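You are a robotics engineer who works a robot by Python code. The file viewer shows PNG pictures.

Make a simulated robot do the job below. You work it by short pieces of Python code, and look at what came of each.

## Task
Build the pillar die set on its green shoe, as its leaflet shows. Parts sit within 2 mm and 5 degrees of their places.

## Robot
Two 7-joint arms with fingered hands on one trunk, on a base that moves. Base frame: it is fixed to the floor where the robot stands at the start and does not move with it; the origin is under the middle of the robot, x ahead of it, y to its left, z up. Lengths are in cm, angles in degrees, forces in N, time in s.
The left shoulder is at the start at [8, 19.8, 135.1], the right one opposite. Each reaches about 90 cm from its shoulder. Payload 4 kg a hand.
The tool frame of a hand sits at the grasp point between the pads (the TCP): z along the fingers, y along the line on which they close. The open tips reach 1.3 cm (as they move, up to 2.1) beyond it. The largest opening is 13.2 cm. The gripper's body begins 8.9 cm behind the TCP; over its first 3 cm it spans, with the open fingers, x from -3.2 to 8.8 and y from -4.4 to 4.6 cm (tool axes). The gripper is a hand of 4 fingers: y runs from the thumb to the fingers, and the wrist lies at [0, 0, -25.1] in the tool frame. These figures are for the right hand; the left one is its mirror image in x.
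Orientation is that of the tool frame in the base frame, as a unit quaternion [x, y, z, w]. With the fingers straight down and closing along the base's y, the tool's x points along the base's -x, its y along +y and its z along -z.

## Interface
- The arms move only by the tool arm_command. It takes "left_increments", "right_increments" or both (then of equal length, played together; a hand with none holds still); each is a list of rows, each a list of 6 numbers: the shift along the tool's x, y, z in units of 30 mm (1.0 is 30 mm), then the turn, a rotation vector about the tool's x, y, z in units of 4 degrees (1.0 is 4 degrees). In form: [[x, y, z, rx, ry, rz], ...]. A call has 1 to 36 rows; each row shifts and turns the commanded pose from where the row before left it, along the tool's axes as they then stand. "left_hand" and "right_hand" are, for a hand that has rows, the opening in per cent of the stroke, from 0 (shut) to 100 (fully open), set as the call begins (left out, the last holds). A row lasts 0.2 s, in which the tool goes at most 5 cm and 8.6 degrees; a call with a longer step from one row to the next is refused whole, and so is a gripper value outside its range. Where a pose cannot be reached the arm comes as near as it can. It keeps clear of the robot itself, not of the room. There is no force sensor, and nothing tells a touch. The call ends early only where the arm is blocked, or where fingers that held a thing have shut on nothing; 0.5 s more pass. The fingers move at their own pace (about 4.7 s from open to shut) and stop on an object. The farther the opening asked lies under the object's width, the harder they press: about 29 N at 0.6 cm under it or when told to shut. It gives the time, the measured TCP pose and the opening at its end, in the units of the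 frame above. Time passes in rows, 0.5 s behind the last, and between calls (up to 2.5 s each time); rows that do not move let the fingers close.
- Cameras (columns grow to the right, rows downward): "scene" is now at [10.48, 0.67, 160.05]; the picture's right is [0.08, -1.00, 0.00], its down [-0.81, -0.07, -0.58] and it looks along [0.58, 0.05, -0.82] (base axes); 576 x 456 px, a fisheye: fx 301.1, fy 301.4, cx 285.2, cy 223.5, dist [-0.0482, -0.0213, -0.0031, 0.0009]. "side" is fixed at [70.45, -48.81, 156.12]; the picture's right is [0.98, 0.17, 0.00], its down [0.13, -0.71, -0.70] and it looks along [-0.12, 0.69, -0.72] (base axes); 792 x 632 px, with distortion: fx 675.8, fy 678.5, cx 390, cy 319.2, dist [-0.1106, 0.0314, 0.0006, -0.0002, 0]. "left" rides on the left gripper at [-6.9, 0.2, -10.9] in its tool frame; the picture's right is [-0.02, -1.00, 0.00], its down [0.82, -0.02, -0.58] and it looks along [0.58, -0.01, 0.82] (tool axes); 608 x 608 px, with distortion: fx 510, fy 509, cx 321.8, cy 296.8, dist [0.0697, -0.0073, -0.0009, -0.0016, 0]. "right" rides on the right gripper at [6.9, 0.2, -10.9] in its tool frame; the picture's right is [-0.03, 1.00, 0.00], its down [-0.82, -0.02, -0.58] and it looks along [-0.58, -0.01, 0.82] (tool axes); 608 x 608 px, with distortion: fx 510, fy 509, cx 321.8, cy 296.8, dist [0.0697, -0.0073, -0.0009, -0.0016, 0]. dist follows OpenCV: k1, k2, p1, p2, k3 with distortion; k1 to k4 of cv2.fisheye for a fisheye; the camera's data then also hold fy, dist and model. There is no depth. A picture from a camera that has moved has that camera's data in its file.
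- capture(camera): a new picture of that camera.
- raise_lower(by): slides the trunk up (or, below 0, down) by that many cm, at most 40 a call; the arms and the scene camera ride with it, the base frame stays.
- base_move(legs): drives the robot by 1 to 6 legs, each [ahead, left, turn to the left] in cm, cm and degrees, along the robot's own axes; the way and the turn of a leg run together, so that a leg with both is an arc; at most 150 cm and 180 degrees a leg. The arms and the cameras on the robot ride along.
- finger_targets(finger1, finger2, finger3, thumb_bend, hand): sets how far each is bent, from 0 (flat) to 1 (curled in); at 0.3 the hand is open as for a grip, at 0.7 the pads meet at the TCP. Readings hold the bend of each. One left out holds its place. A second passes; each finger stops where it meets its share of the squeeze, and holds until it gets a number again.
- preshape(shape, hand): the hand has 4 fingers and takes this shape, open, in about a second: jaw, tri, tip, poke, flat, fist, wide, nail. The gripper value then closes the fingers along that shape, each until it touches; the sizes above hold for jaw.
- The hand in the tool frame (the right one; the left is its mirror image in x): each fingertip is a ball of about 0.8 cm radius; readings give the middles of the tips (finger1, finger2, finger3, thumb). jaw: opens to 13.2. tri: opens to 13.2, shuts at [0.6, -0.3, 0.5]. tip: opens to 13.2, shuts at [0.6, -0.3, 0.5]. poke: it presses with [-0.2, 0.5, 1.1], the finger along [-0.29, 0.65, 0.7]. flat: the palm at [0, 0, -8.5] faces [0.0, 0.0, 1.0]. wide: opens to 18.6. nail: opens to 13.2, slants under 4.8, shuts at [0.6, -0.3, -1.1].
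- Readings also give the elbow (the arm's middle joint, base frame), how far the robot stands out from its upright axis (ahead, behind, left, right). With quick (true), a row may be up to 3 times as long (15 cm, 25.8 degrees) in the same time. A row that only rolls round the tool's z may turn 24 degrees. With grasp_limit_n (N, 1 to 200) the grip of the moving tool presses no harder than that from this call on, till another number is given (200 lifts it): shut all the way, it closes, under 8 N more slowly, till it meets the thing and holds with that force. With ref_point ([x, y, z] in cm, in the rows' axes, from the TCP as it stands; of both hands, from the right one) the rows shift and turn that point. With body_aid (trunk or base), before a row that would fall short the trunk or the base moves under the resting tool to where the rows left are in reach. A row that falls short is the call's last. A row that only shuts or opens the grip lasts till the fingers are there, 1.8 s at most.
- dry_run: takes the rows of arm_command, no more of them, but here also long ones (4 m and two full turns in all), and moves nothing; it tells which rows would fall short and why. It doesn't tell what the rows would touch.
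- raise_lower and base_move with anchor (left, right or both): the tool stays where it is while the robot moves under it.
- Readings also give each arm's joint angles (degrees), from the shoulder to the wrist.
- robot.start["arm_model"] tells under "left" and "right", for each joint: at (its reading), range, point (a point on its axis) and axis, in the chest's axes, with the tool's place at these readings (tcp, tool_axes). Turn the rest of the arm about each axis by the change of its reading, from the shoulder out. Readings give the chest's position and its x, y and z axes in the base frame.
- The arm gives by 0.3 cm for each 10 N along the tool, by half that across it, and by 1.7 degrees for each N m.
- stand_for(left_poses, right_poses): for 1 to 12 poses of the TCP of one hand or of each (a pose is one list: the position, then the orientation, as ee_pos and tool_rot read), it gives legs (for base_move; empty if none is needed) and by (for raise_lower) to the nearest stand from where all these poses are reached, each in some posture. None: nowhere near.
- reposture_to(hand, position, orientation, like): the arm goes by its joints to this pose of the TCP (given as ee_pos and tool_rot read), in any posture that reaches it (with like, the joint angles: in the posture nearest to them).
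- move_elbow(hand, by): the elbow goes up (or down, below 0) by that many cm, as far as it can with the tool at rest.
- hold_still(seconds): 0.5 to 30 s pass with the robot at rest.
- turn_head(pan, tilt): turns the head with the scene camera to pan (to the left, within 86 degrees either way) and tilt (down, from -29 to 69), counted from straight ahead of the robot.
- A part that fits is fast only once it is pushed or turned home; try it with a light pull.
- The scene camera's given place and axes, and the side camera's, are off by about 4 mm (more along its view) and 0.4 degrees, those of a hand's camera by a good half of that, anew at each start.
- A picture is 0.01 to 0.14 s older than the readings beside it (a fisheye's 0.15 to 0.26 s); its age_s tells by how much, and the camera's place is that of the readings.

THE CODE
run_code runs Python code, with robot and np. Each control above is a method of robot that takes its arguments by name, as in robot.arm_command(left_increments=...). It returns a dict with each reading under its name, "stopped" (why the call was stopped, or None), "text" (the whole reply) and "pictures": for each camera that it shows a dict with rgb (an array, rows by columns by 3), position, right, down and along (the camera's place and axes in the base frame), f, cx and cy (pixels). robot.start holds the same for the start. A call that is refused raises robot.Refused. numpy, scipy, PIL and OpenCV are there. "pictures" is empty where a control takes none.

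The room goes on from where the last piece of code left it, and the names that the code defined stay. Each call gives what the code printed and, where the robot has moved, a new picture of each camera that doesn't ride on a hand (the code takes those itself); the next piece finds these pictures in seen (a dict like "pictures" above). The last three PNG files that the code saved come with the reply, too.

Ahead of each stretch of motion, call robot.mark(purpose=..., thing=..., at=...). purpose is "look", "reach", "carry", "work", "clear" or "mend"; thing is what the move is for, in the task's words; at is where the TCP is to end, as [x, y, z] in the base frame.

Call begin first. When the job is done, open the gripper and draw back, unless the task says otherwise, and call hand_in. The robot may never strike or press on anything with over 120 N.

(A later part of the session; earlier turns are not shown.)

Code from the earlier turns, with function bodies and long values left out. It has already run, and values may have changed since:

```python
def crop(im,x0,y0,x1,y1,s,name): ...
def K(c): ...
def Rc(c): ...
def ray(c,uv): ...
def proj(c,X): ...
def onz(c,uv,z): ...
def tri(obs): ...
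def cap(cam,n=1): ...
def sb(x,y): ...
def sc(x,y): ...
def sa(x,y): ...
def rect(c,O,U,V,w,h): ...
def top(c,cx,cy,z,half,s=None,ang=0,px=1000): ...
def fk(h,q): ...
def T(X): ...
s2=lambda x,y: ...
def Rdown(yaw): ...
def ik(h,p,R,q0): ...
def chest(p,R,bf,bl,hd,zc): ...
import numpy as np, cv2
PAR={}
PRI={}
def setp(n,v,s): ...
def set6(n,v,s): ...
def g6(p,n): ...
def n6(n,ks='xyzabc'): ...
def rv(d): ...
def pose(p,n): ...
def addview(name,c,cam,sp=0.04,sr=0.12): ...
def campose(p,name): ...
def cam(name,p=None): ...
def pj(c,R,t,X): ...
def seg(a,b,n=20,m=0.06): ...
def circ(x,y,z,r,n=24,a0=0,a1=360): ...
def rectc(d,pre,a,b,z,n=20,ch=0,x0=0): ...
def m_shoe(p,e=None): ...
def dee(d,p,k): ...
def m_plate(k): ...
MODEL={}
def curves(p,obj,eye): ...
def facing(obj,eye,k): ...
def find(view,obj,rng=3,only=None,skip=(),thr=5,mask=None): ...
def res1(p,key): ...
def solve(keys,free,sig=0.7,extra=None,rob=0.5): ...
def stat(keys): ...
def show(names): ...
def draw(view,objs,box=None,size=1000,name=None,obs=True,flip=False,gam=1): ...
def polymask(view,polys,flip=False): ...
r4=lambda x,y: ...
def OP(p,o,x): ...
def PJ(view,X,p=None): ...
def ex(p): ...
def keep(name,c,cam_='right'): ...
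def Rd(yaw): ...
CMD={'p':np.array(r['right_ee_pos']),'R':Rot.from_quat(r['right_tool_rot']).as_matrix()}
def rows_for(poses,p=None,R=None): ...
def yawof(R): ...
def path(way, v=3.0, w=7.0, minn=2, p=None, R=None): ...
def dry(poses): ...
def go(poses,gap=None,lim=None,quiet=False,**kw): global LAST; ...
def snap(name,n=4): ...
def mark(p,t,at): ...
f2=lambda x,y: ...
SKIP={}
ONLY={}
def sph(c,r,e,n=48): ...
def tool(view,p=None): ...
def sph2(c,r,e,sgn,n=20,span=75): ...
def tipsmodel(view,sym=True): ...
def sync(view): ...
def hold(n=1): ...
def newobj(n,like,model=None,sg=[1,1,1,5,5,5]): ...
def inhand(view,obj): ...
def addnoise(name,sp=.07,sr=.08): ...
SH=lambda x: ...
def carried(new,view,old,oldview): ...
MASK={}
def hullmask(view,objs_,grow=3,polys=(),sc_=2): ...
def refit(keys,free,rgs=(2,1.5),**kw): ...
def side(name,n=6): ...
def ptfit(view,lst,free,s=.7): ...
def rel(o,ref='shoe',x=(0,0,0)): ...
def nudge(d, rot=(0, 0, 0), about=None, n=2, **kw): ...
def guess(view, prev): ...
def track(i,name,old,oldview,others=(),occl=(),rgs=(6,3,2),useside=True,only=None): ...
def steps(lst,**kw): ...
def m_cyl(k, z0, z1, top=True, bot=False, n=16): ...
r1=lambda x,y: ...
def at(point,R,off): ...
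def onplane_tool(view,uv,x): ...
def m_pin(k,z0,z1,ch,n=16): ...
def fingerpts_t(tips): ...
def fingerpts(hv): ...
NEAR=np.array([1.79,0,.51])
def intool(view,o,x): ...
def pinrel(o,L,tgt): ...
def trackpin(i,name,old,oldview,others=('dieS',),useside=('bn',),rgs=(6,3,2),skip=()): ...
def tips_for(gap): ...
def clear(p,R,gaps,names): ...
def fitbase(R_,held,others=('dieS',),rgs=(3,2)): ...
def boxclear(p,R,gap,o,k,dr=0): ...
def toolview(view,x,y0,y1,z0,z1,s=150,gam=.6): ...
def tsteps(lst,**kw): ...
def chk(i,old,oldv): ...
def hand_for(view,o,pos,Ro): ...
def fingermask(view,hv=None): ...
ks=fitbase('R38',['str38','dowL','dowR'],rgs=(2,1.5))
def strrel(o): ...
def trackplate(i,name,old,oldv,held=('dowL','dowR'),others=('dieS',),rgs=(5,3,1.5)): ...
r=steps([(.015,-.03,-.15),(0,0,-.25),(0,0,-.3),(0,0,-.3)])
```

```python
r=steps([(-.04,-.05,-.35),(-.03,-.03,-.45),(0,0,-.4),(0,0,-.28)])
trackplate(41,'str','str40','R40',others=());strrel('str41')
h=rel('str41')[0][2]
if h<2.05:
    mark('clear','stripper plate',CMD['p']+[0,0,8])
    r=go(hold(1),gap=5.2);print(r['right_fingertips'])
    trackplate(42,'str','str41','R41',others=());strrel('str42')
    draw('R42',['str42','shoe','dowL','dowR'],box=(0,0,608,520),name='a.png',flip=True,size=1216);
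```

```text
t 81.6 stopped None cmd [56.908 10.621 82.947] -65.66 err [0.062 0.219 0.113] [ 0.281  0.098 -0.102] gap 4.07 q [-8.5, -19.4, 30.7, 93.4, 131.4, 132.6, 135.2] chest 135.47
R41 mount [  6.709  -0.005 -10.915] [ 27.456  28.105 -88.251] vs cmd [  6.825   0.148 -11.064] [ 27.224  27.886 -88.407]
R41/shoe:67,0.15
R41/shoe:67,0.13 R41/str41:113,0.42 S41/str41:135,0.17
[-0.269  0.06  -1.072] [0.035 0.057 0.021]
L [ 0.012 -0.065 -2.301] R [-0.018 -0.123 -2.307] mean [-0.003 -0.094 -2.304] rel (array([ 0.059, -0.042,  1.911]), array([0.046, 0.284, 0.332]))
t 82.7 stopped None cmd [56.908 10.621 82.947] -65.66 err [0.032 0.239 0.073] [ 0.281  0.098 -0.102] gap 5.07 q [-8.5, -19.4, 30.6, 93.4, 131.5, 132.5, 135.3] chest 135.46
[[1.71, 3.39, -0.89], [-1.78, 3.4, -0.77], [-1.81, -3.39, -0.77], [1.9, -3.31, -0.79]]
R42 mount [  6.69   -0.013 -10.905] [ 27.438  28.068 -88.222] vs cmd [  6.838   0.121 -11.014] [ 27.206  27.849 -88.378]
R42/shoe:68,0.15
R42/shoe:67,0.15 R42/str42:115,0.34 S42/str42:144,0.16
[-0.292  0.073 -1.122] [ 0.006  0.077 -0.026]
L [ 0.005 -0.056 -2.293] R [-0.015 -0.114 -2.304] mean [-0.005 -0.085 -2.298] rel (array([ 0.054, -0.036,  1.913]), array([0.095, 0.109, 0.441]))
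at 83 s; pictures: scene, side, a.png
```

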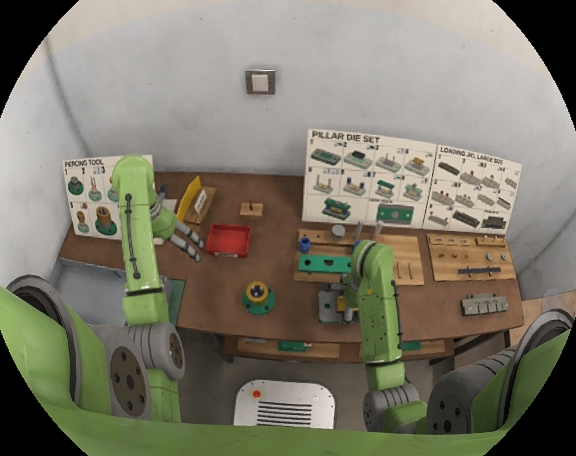

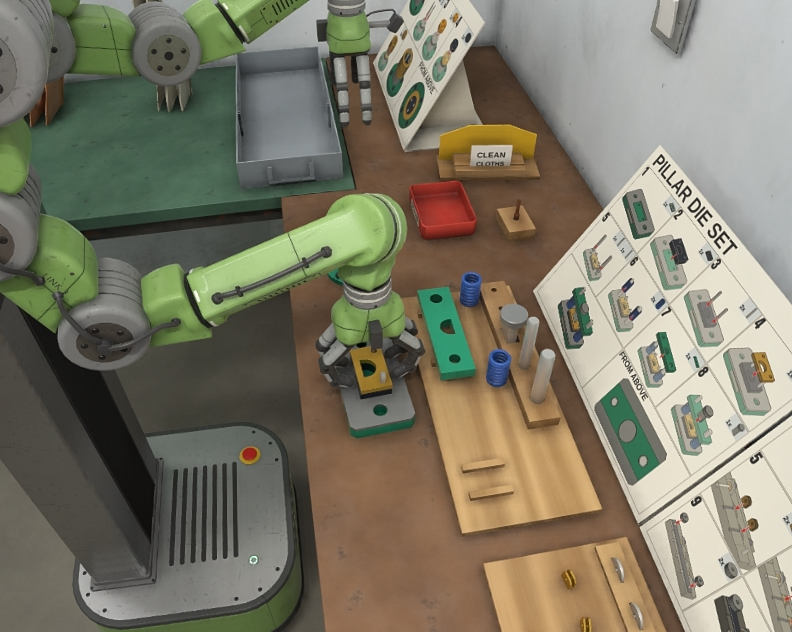

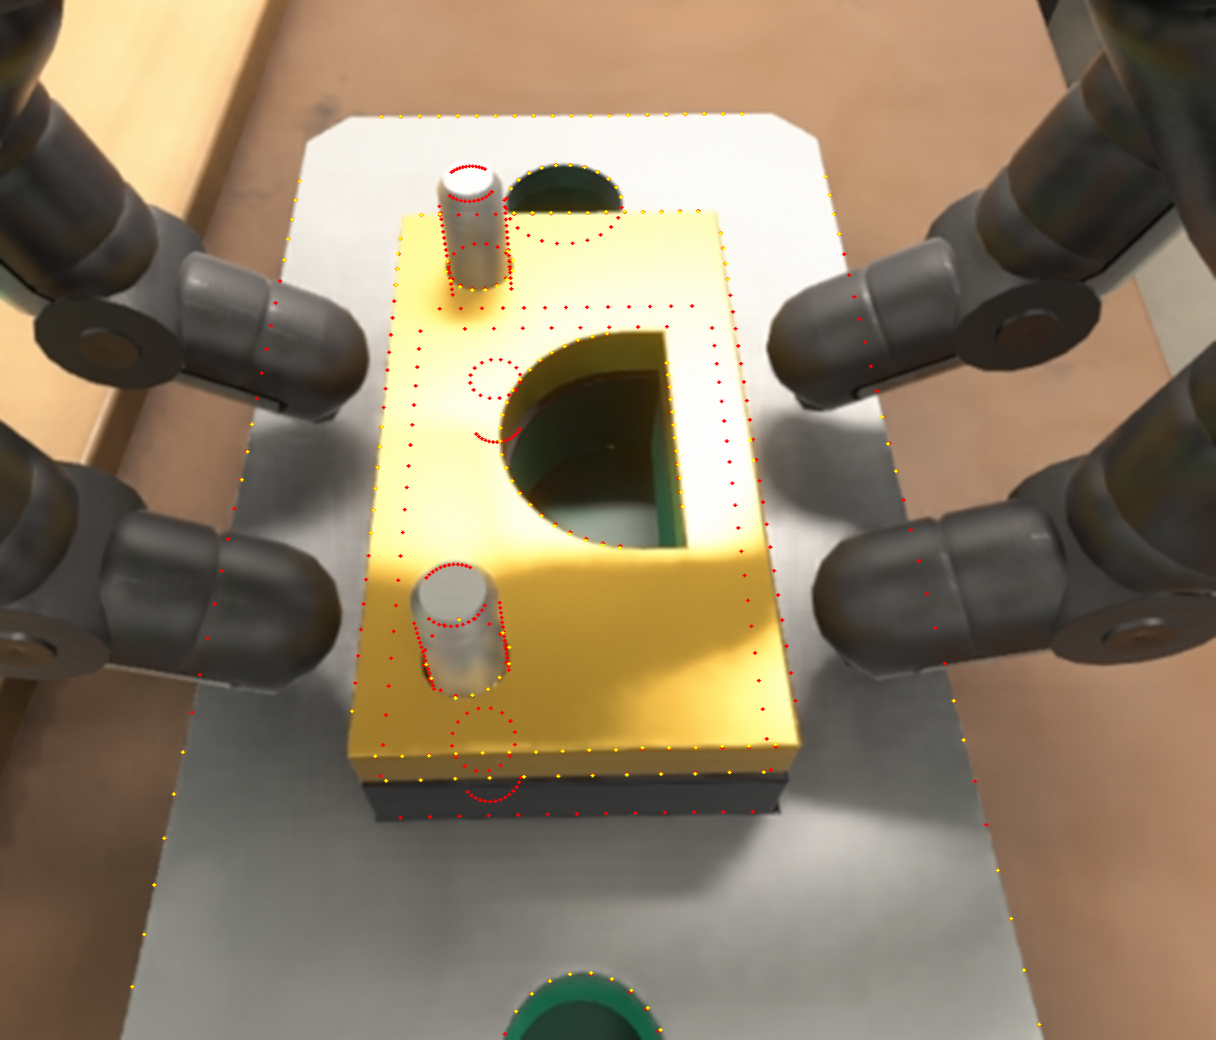

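```python
newobj('strS','str42');PAR['strS.a']=PAR['strS.b']=0
setp('A.r',.79,.05);setp('B.r',.94,.05);setp('A.rt',.65,.1);setp('B.rt',.8,.1)
MODEL['pilA']=m_pin('A',.8,8.6,.2,24);MODEL['pilB']=m_pin('B',.8,8.6,.2,24)
kp=[(v_,o) for v_ in('S0','R1','R2','R26','R31') for o in('pilA','pilB') if (v_,o)!=('R2','pilA')]
for k in kp: ONLY[k]=('s1','s2','tf') if k[0]=='S0' else ('s1','s2')
for v_ in('R26','R31'): MASK[v_,'pilA']=hullmask(v_,['sprR'],grow=6)
frp=n6('pilA','xyzab')+n6('pilB','xyzab')+['A.r','B.r']
refit(kp,frp,rgs=(4,2,1.5));show(frp)
for y in range(-40,90,10): print(y,clear(at(OP(PAR,'pilA',(0,0,-1.3))[0],Rd(y),NEAR),Rd(y),(3.2,1),['pilB']))
sync('R42');p0=CMD['p']
mark('clear','stripper plate',p0+[2,1,7])
go(path([(p0+[0,0,2.5],CMD['R']),(p0+[2,1,7],Rd(-55))],v=2.2))
mark('reach','thin pillar',OP(PAR,'pilA',(0,0,-.8))[0])
LAST=robot.preshape(shape='jaw',hand='right')
v=snap('R43');side('S43',8)
ks=fitbase('R43',['dowL','dowR'],others=('strS',),rgs=(5,3,2))
refit(ks+[('S43','strS')],n6('vR43')+n6('strS','xyzc'),rgs=(1.5,));print(rel('strS'))
draw('R43',['strS','shoe','dowL','dowR'],box=(0,0,608,608),name='a.png',flip=True,size=1000);
```

```text
S0/pilA:52,0.15 S0/pilB:51,0.11 R1/pilA:44,0.24 R1/pilB:21,0.36 R2/pilB:43,0.21 R26/pilA:26,0.40 R26/pilB:32,0.29 R31/pilA:34,0.34 R31/pilB:40,0.28
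pilA.x=78.366(0.023) pilA.y=15.662(0.017) pilA.z=91.977(0.044) pilA.a=0.004(0.209) pilA.b=0.211(0.274) pilB.x=80.417(0.010) pilB.y=10.063(0.012) pilB.z=91.966(0.041) pilB.a=-0.224(0.121) pilB.b=-0.016(0.120) A.r=0.798(0.004) B.r=0.954(0.003)
-40 {'pilB': -0.22, 'leaf': 7.45}
-30 {'pilB': -0.72, 'leaf': 7.34}
-20 {'pilB': -0.61, 'leaf': 7.28}
-10 {'pilB': -0.12, 'leaf': 7.27}
0 {'pilB': 0.62, 'leaf': 7.37}
10 {'pilB': 1.15, 'leaf': 7.59}
20 {'pilB': 1.05, 'leaf': 7.89}
30 {'pilB': 1.14, 'leaf': 7.57}
40 {'pilB': 1.4, 'leaf': 7.36}
50 {'pilB': 1.8, 'leaf': 7.27}
60 {'pilB': 2.28, 'leaf': 7.28}
70 {'pilB': 2.81, 'leaf': 7.34}
80 {'pilB': 3.33, 'leaf': 7.46}
t 84.1 stopped None cmd [58.914 11.698 89.92 ] -55.0 err [-0.004  0.052 -0.11 ] [-0.208 -0.15   0.076] gap 5.08 q [-8.7, -21.1, 46.4, 88.1, 118.3, 149.5, 111.8] chest 135.46
R43 mount [  6.806   0.135 -10.919] [ 27.572  28.04  -88.267] vs cmd [  6.877   0.172 -10.78 ] [ 27.634  28.235 -88.347]
R43/shoe:92,0.06 R43/strS:96,0.26
R43/shoe:92,0.09 R43/strS:88,0.15 S43/strS:150,0.13
(array([ 0.052, -0.058,  1.915]), array([0.   , 0.   , 0.276]))
at 85 s; pictures: scene, side, a.png
```

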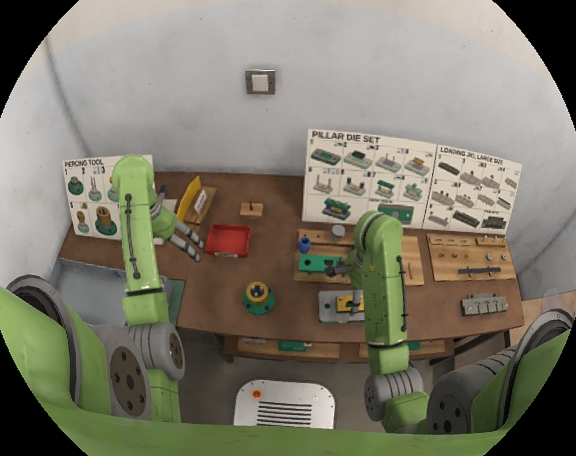

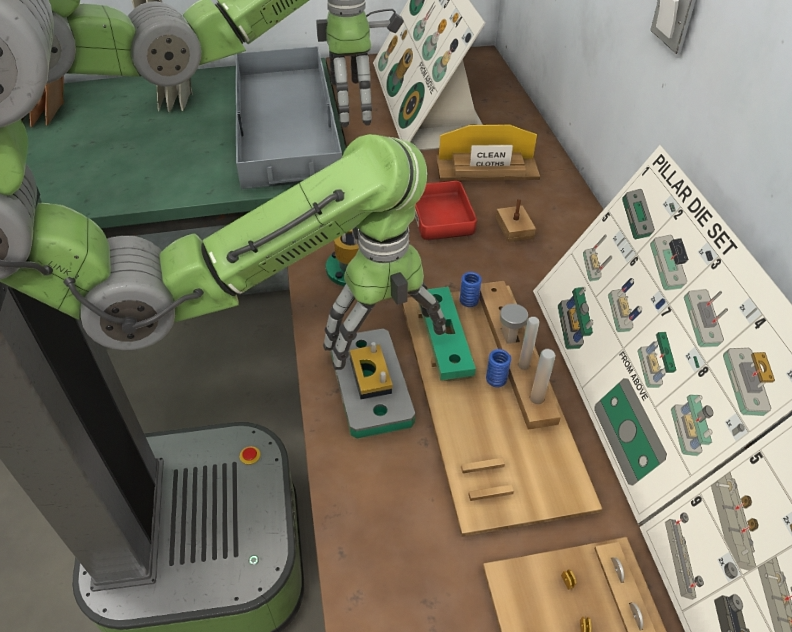

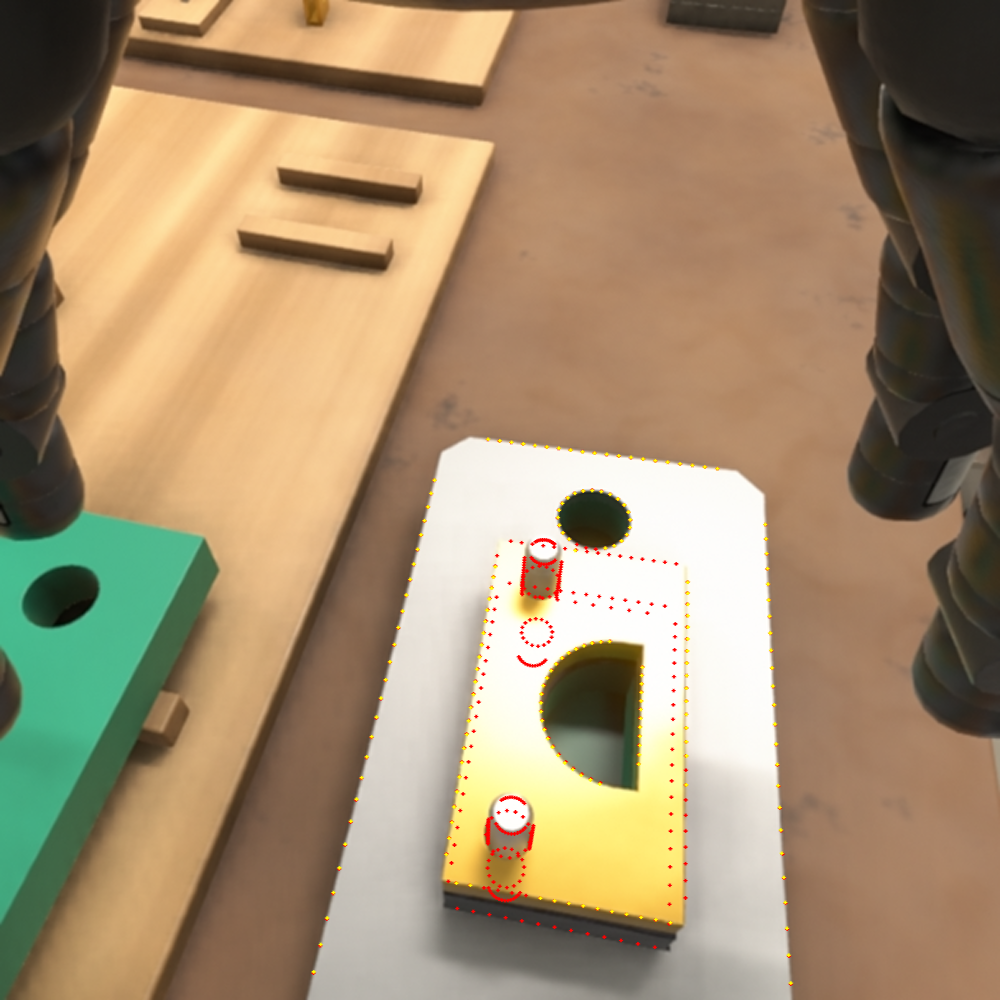

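```python
sync('R43');p0=CMD['p']
g=at(OP(PAR,'pilA',(0,0,-1.3))[0],Rd(30),NEAR);mark('reach','thin pillar',g)
ps=path([((65,13.5,95),Rd(-15)),(g+[-3,-.8,4.6],Rd(26)),(g+[0,0,2.8],Rd(30))],v=2.0,w=6,minn=16);print(len(ps));dry(ps)
print([min(clear(p,R,(13.2,8,3),['sprR','pilB','pilA','punch']).values()) for p,R in ps])
r=go(ps,gap=2.9,lim=12);print(r['right_fingertips'])
v=snap('R44');v['near']=True
draw('R44',['pilA','pilB','sprR','punch'],box=(0,0,608,608),name='a.png',flip=True,size=1216);
```

```text
17
every row is in reach
right fingertips at the last pose, as now bent (base frame): [[74.5, 22.1, 93.5], [77.7, 23.8, 93.5], [85.0, 11.2, 93.6], [81.8, 9.3, 93.5]]
[7.1, 7.43, 7.98, 8.49, 8.4, 8.34, 8.25, 8.06, 7.83, 6.85, 5.53, 3.84, 2.55, 2.45, 2.06, 1.11, 0.75]
t 88.9 stopped None cmd [79.912 16.557 93.987] 30.0 err [-0.262  0.053 -0.007] [-0.392  0.132 -0.204] gap 2.89 q [-2.8, 25.4, 40.8, 34.8, 135.1, 126.3, 37.9] chest 135.76
[[1.78, 2.17, 0.58], [-1.9, 2.17, 0.44], [-1.81, -2.2, 0.51], [1.88, -2.19, 0.44]]
R44 mount [  6.863   0.04  -11.073] [ 27.475  28.009 -88.249] vs cmd [  7.003   0.294 -11.103] [ 26.982  28.036 -88.414]
at 89 s; pictures: scene, side, a.png
```

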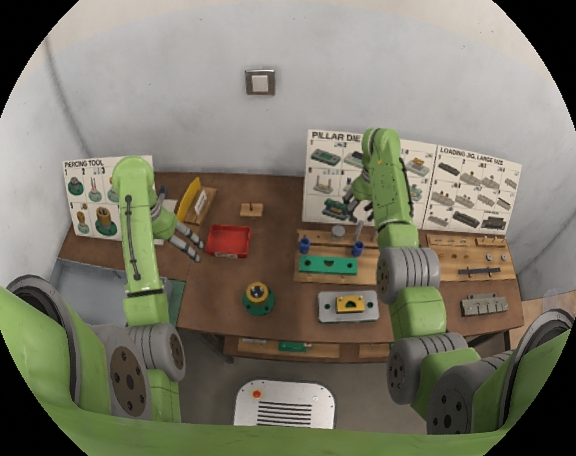

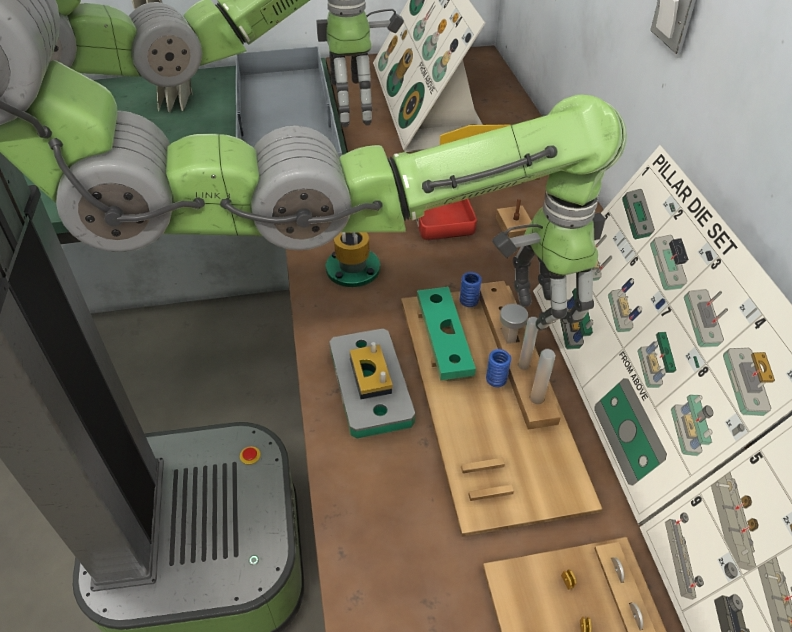

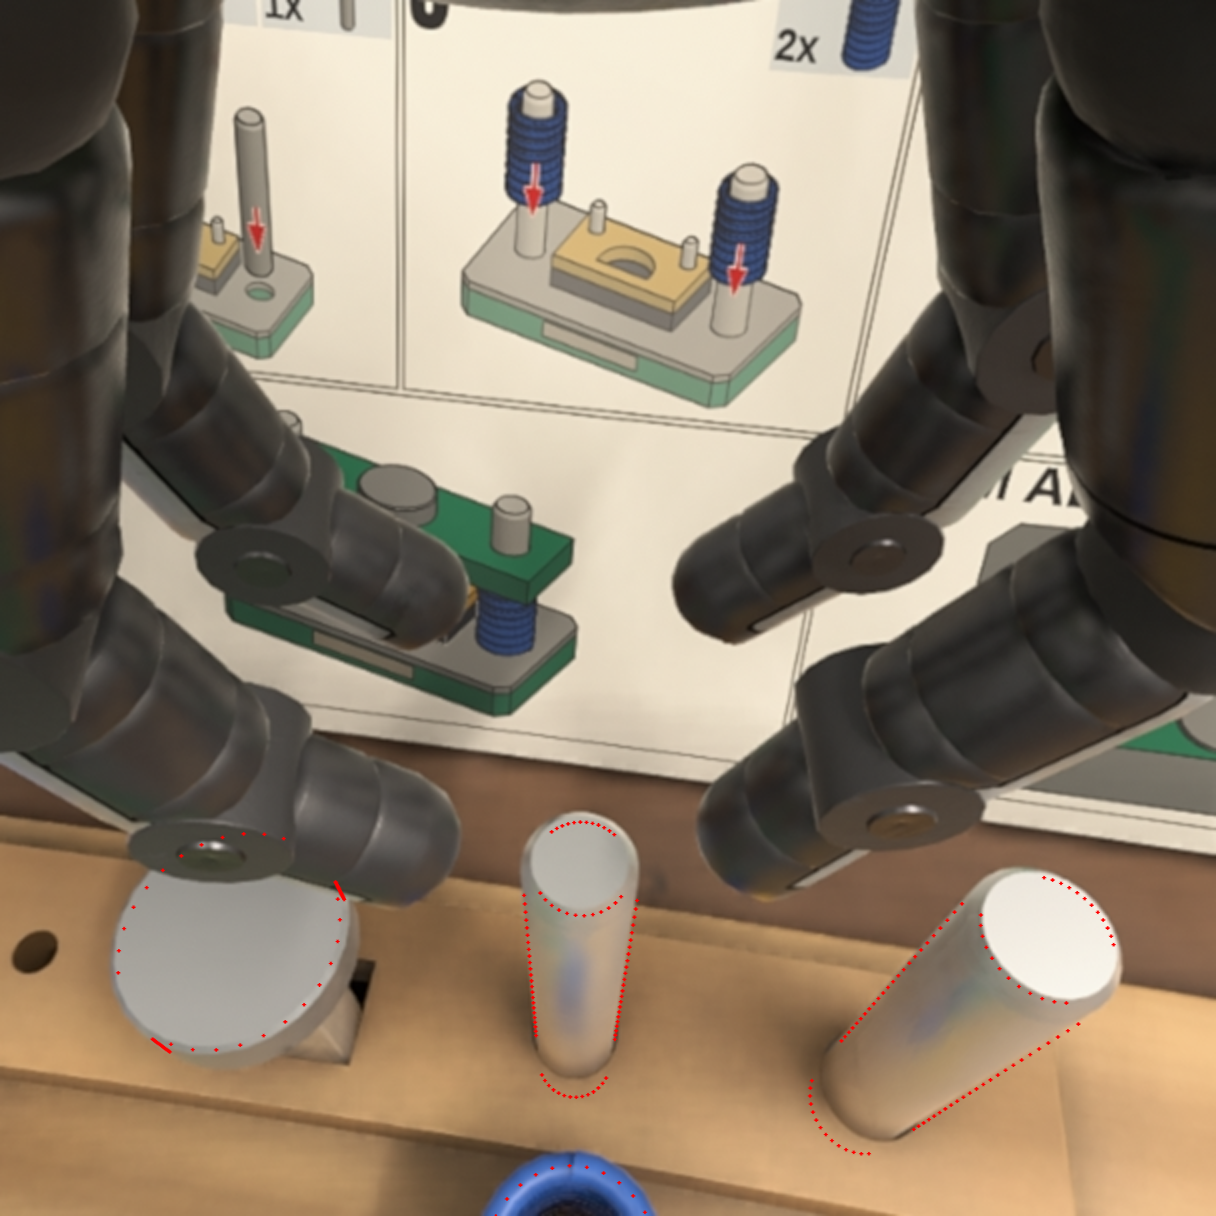

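```python
for o in('pilA','pilB'): SKIP['R44',o]=('bn',);kp.append(('R44',o))
refit(kp,frp+n6('vR44')+['A.rt','B.rt'],rgs=(2,1.2));show(frp+n6('vR44')+['A.rt','B.rt'])
print(tool('R44')[1]-CMD['p'],intool('R44','pilA',[(0,0,-1.3)]))
sync('R44')
g=at(OP(PAR,'pilA',(0,0,-1.3))[0],CMD['R'],NEAR)
r=go(path([(g,CMD['R'])],v=1.5))
v=snap('R45');v['near']=True;guess('R45','R44')
for o in('pilA','pilB'): SKIP['R45',o]=('bn',);MASK['R45',o]=fingermask('R45')
refit([('R45','pilA'),('R45','pilB')],n6('vR45'),rgs=(4,2,1.2));print(tool('R45')[1]-CMD['p'],intool('R45','pilA',[(0,0,-1.3),(0,0,-11)]))
draw('R45',['pilA','pilB'],box=(0,0,608,400),name='a.png',flip=True,size=1216);
```

```text
S0/pilA:50,0.14 S0/pilB:51,0.12 R1/pilA:44,0.25 R1/pilB:21,0.40 R2/pilB:43,0.27 R26/pilA:25,0.36 R26/pilB:32,0.29 R31/pilA:33,0.31 R31/pilB:40,0.32 R44/pilA:59,0.09 R44/pilB:63,0.15
pilA.x=78.375(0.017) pilA.y=15.672(0.012) pilA.z=91.987(0.042) pilA.a=-0.092(0.141) pilA.b=0.301(0.212) pilB.x=80.411(0.008) pilB.y=10.047(0.008) pilB.z=91.991(0.032) pilB.a=-0.087(0.077) pilB.b=-0.076(0.098) A.r=0.797(0.003) B.r=0.951(0.002) vR44.x=-0.019(0.022) vR44.y=-0.067(0.025) vR44.z=0.045(0.034) vR44.a=-0.027(0.070) vR44.b=-0.003(0.069) vR44.c=0.000(0.073) A.rt=0.643(0.007) B.rt=0.804(0.005)
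[-0.195 -0.049  0.06 ] [[ 1.568 -0.044  3.369]]
t 90.2 stopped None cmd [79.923 16.563 91.187] 29.84 err [-0.053  0.107  0.043] [-0.017 -0.147 -0.047] gap 2.89 q [-2.7, 27.1, 35.2, 35.0, 138.6, 120.4, 41.3] chest 135.76
R45 mount [  6.867  -0.03  -10.896] [ 27.349  27.899 -88.197] vs cmd [  6.883   0.11  -10.925] [ 27.368  28.071 -88.195]
R45/pilA:60,0.13 R45/pilB:59,0.18
[ 0.096 -0.061  0.022] [[ 1.844  0.103  0.53 ]
 [ 1.852  0.153 10.23 ]]
at 90 s; pictures: scene, side, a.png
```

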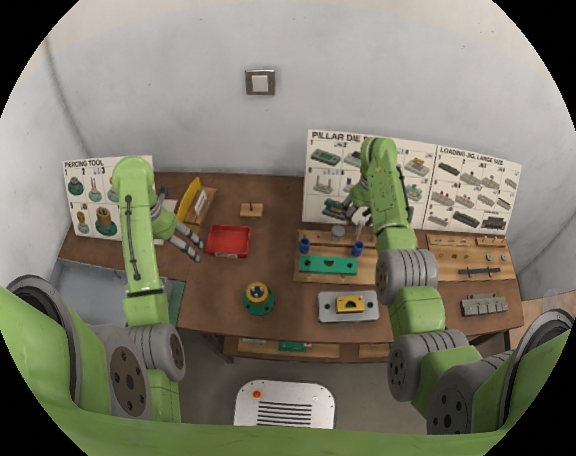

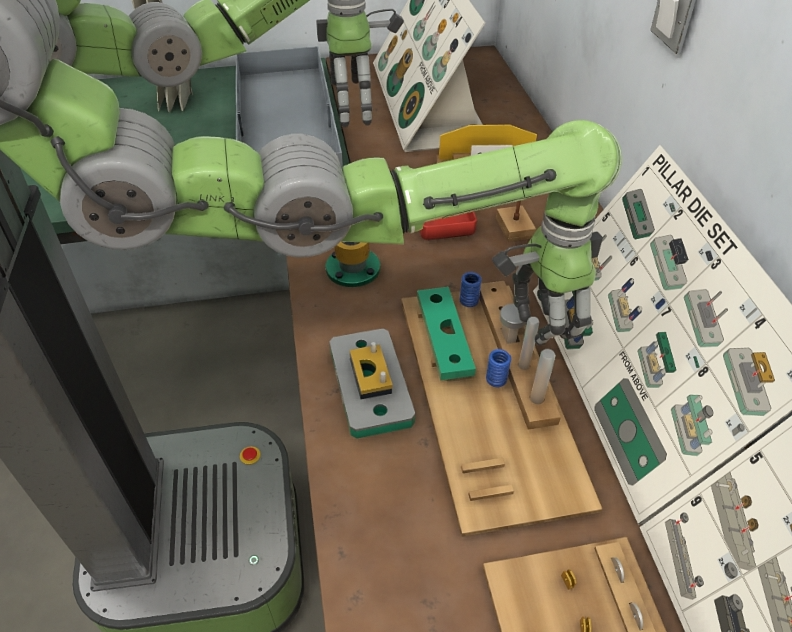

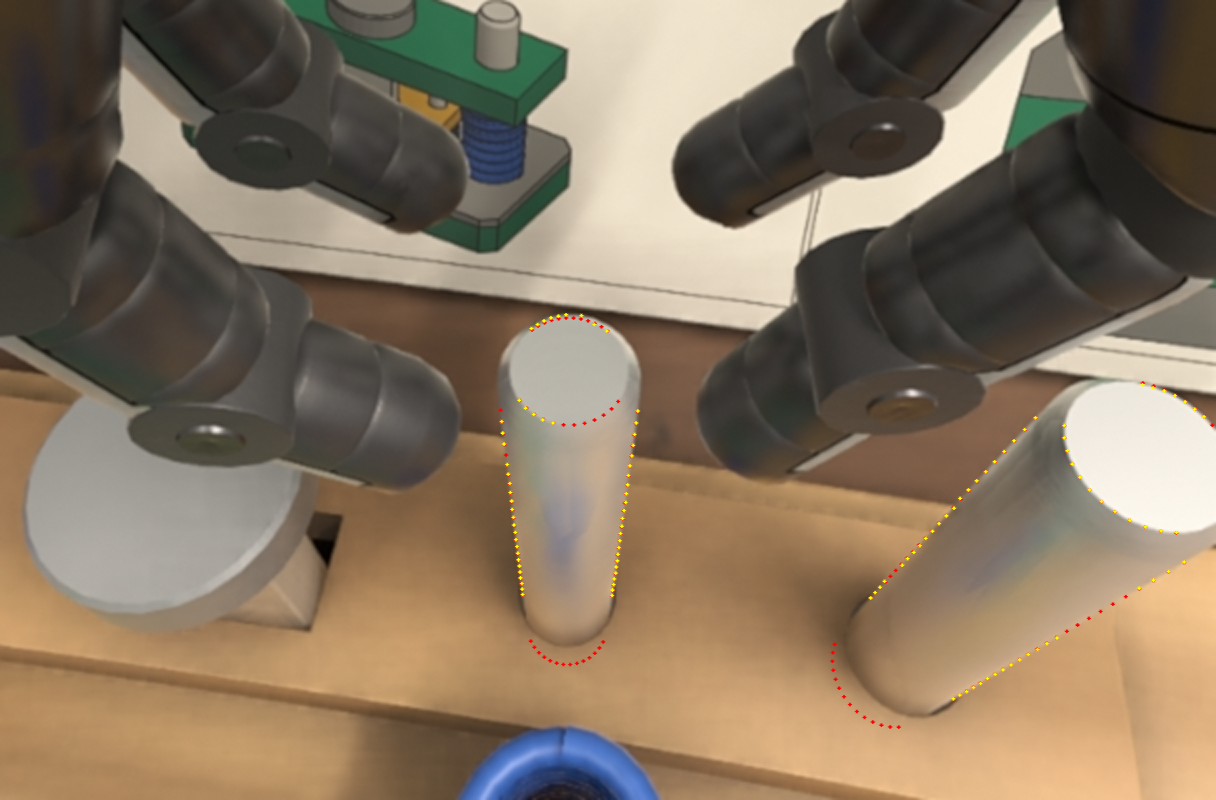

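```python
r=go(hold(1),gap=0,lim=12);print(r['right_fingertips'],r['right_bend'])
v=snap('R46');v['near']=True;guess('R46','R45')
SKIP['R46','pilB']=('bn',);refit([('R46','pilB')],n6('vR46'),rgs=(4,2,1.2))
newobj('pil46','pilA',sg=[.3,.3,.03,3,3,1]);MODEL['pil46']=m_pin('A',3.5,8.6,.2,24);SKIP['R46','pil46']=('bn','tf')
refit([('R46','pil46')],n6('pil46','xyzab'),rgs=(6,3,1.2));print(intool('R46','pil46',[(0,0,-1.3),(0,0,-11)]))
draw('R46',['pil46','pilB'],box=(0,0,608,400),name='a.png',flip=True,size=1216);
```

```text
t 93.0 stopped None cmd [79.923 16.563 91.187] 29.84 err [0.007 0.117 0.133] [-0.017 -0.147 -0.047] gap 0.76 q [-2.7, 26.7, 35.6, 35.3, 138.5, 120.6, 41.2] chest 135.76
[[1.81, 1.23, 0.43], [-1.88, 0.68, 0.38], [-1.8, -0.33, 0.54], [1.89, -1.43, 0.44]] [0.68, 0.71, 0.72, 0.66]
R46 mount [  6.977  -0.082 -10.786] [ 27.524  27.997 -88.323] vs cmd [  6.936   0.037 -10.905] [ 27.542  28.169 -88.321]
R46/pilB:58,0.18
R46/pil46:52,0.10
[[ 1.813 -0.101  0.537]
 [ 1.858  0.087 10.235]]
at 93 s; pictures: scene, side, a.png
```

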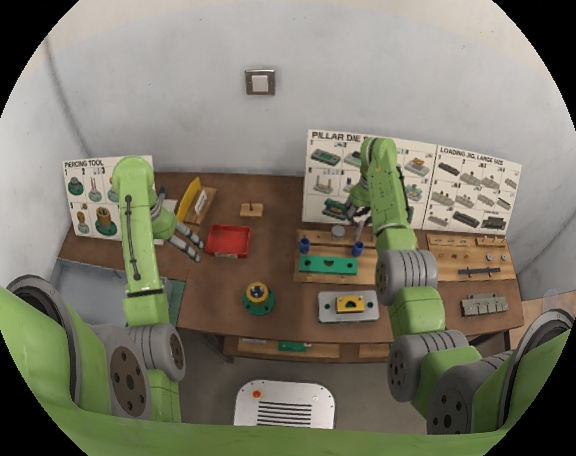

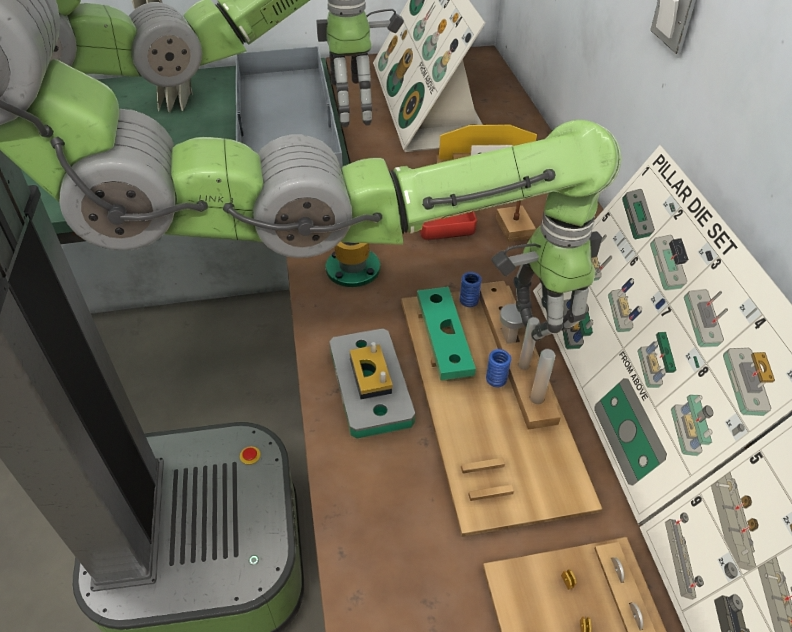

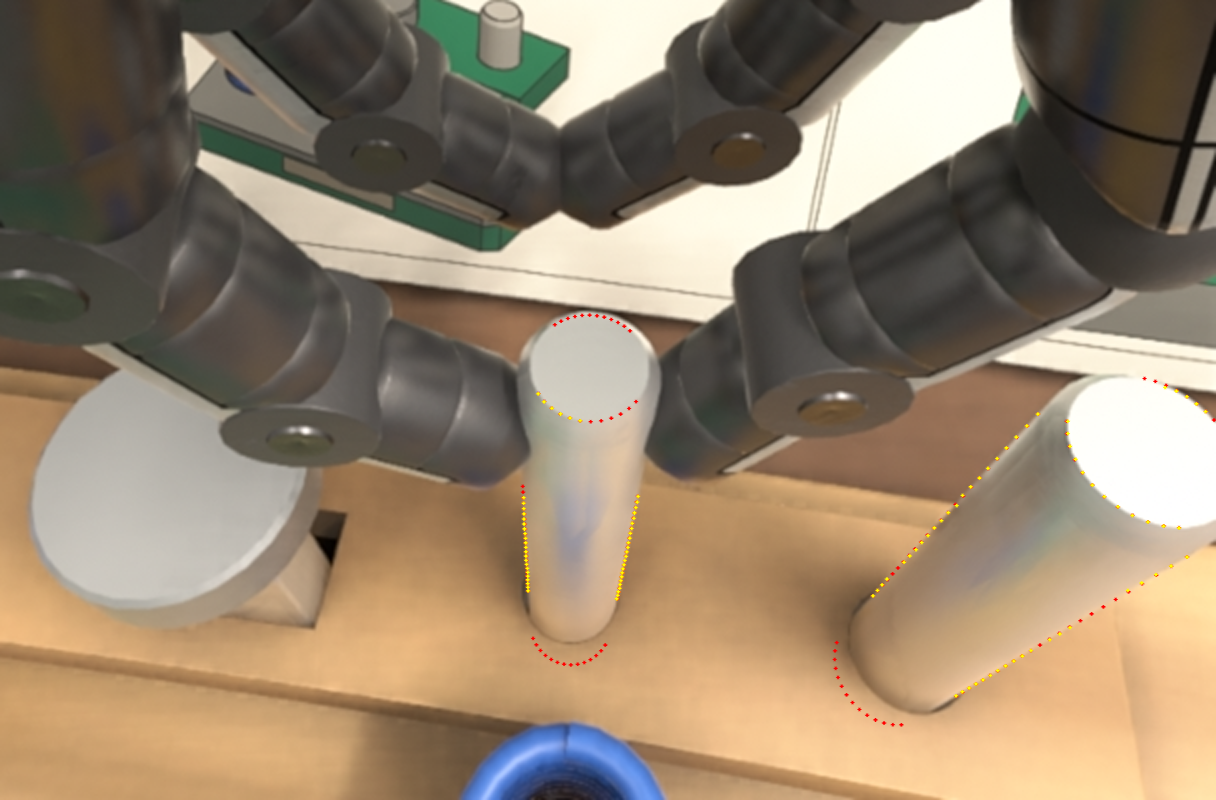

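```python
hole=SH((0,6.2,0));sync('R46');p0=CMD['p'];R0_=CMD['R']
g=at(hole+[0,0,1.0],Rd(30),(1.85,0.05,10.23));mark('carry','thin pillar',g-[0,0,2.8])
ps=path([(p0+[-.04,.07,2.5],R0_),(p0+[-.3,0.05,6.5],R0_),((68,16.8,97.8),Rd(30)),(g+[.5,0,2.2],Rd(30)),(g,Rd(30))],v=2.2);print(len(ps));dry(ps)
print(np.array([p+R@[1.85,0,10.23] for p,R in ps]).round(1))
r=go(ps);print(r['right_fingertips'])
v=snap('R47');v['near']=True;side('S47',10);addview('C47',cap('scene',6),'scene')
carried('pil47','R47','pil46','R46');MODEL['pil47']=m_pin('A',3.5,10.6,.18,24)
ks=fitbase('R47',['pil47','dowL','dowR'],others=('strS',),rgs=(5,3,2));carried('pil47','R47','pil46','R46');MODEL['pil47']=m_pin('A',3.5,10.6,.18,24)
draw('R47',['pil47','strS','shoe'],box=(0,0,608,400),name='a.png',flip=True,size=1216);draw('S47',['pil47','strS'],name='b.png');
```

```text
17
every row is in reach
right fingertips at the last pose, as now bent (base frame): [[54.0, 17.2, 92.8], [57.4, 18.6, 92.9], [58.0, 17.6, 92.8], [55.3, 14.9, 92.8]]
[[78.3 15.6 81.7]
 [78.3 15.6 83.2]
 [78.2 15.6 85.8]
 [78.1 15.6 87.5]
 [77.2 15.6 87.5]
 [75.4 15.7 87.5]
 [72.9 15.7 87.6]
 [70.2 15.8 87.6]
 [67.6 15.8 87.6]
 [65.4 15.9 87.6]
 [62.9 15.9 87.4]
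 [60.4 16.  87.1]
 [58.  16.1 86.6]
 [56.2 16.1 86. ]
 [55.  16.1 85.3]
 [54.7 16.1 83.9]
 [54.6 16.1 83.1]]
t 96.8 stopped None cmd [56.167 17.027 93.358] 30.0 err [0.073 0.073 0.162] [0.221 0.059 0.269] gap 0.76 q [-18.3, -30.0, 68.6, 74.5, 119.7, 148.4, 37.2] chest 135.34
[[1.81, 1.23, 0.43], [-1.88, 0.68, 0.38], [-1.8, -0.33, 0.54], [1.89, -1.43, 0.44]]
R47 mount [  7.013   0.147 -10.727] [ 27.348  28.233 -88.164] vs cmd [  6.925   0.099 -10.882] [ 27.614  28.031 -87.964]
R47/shoe:53,0.10 R47/strS:97,0.20
at 97 s; pictures: scene, side, a.png, b.png
```

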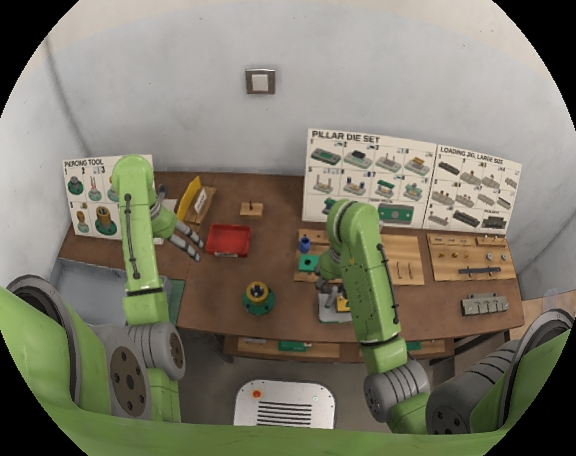

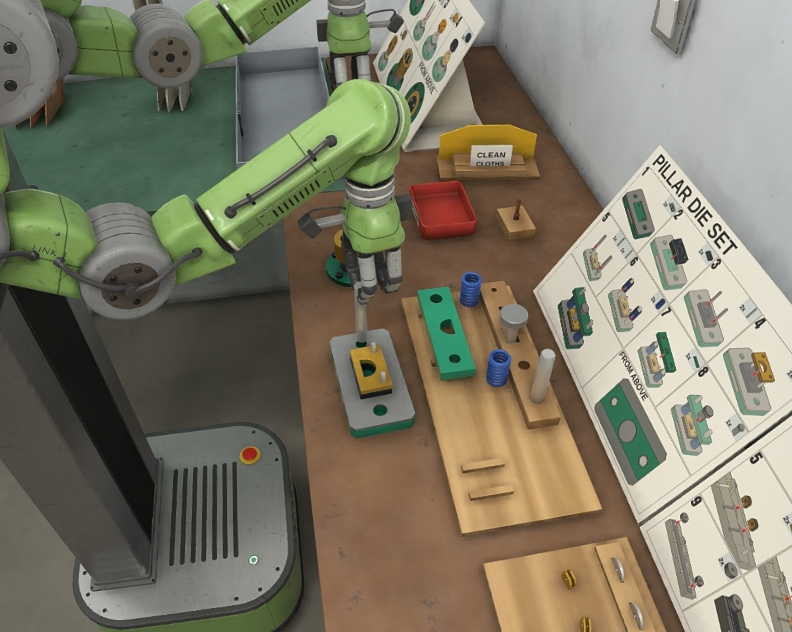

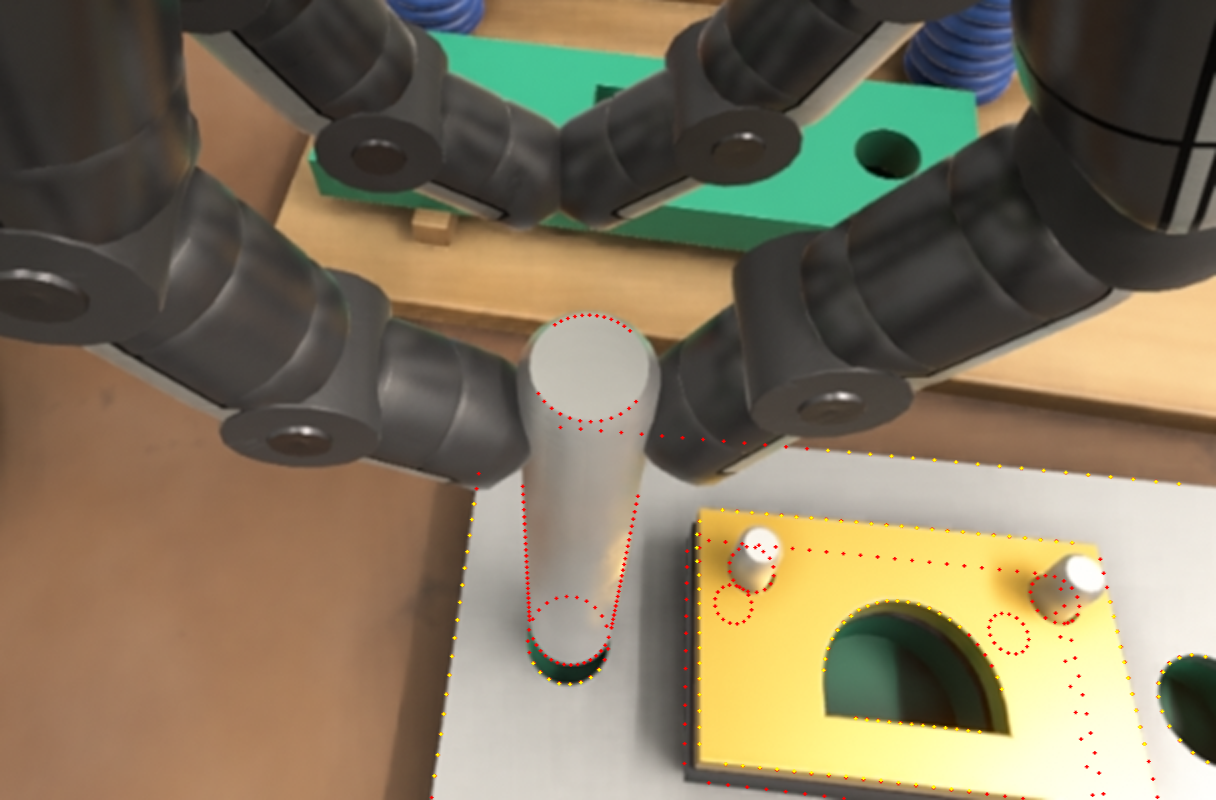

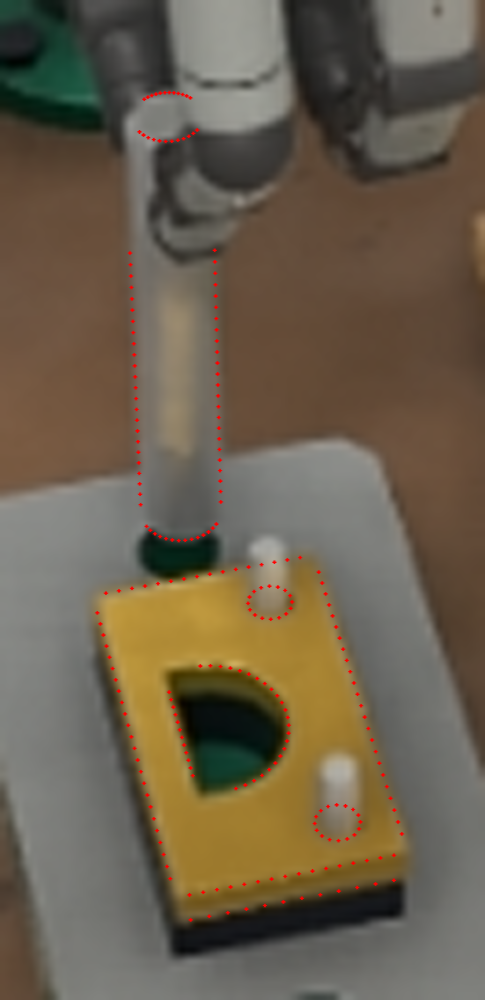

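```python
SKIP['S47','pil47']=('tf','tn');SKIP['R47','pil47']=('tf',);PRI['pil47.z']=(PAR['pil47.z'],.04)
refit(ks+[('R47','pil47'),('S47','pil47')],n6('vR47')+n6('pil47','xyzab'),rgs=(2,1.2))
e,rot=pinrel('pil47',11,hole);print(e,rot,intool('R47','pil47',[(0,0,-1.3),(0,0,-11)]),tool('R47')[1]-CMD['p'])
assert np.abs(e[:2]).max()<.4 and .6<e[2]<1.5
sync('R47')
nudge((-e[0],-e[1],.25-e[2]),rot=rot*.85,about=OP(PAR,'pil47',(0,0,-11))[0],n=3)
trackpin(48,'pil','pil47','R47',others=('strS','dowL','dowR'),useside=('bn','s1','s2'),skip=('tf',))
print(pinrel('pil48',11,hole),intool('R48','pil48',[(0,0,-1.3),(0,0,-11)]))
draw('R48',['pil48','shoe'],box=(250,40,400,260),name='a.png',flip=True,size=900);draw('S48',['pil48','shoe'],box=(340,310,385,360),name='b.png',size=700,gam=.7);
```

```text
R47/shoe:53,0.10 R47/strS:95,0.20 R47/pil47:66,0.12 S47/pil47:53,0.14
[ 0.083 -0.058  1.037] [-0.988 -0.196  0.   ] [[ 1.812 -0.101  0.527]
 [ 1.857  0.066 10.226]] [ 0.082 -0.042  0.039]
t 98.3 stopped None cmd [56.063 17.13  92.611] 30.29 err [ 0.077  0.04  -0.171] [-0.23   0.179 -0.017] gap 0.76 q [-19.4, -29.2, 66.5, 74.8, 119.8, 146.9, 39.1] chest 135.34
R48 mount [  6.809   0.118 -11.111] [ 27.417  28.034 -88.307] vs cmd [  6.671   0.139 -10.971] [ 27.117  27.91  -88.332]
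R48/shoe:42,0.19 R48/strS:98,0.19
R48/shoe:42,0.19 R48/strS:98,0.18 R48/pil48:69,0.13 S48/pil48:59,0.34
tool vs cmd [ 0.02  -0.03  -0.075]
(array([ 0.016, -0.026,  0.193]), array([-0.212,  0.053,  0.   ])) [[ 1.813 -0.101  0.519]
 [ 1.789  0.093 10.217]]
at 98 s; pictures: scene, side, a.png, b.png
```

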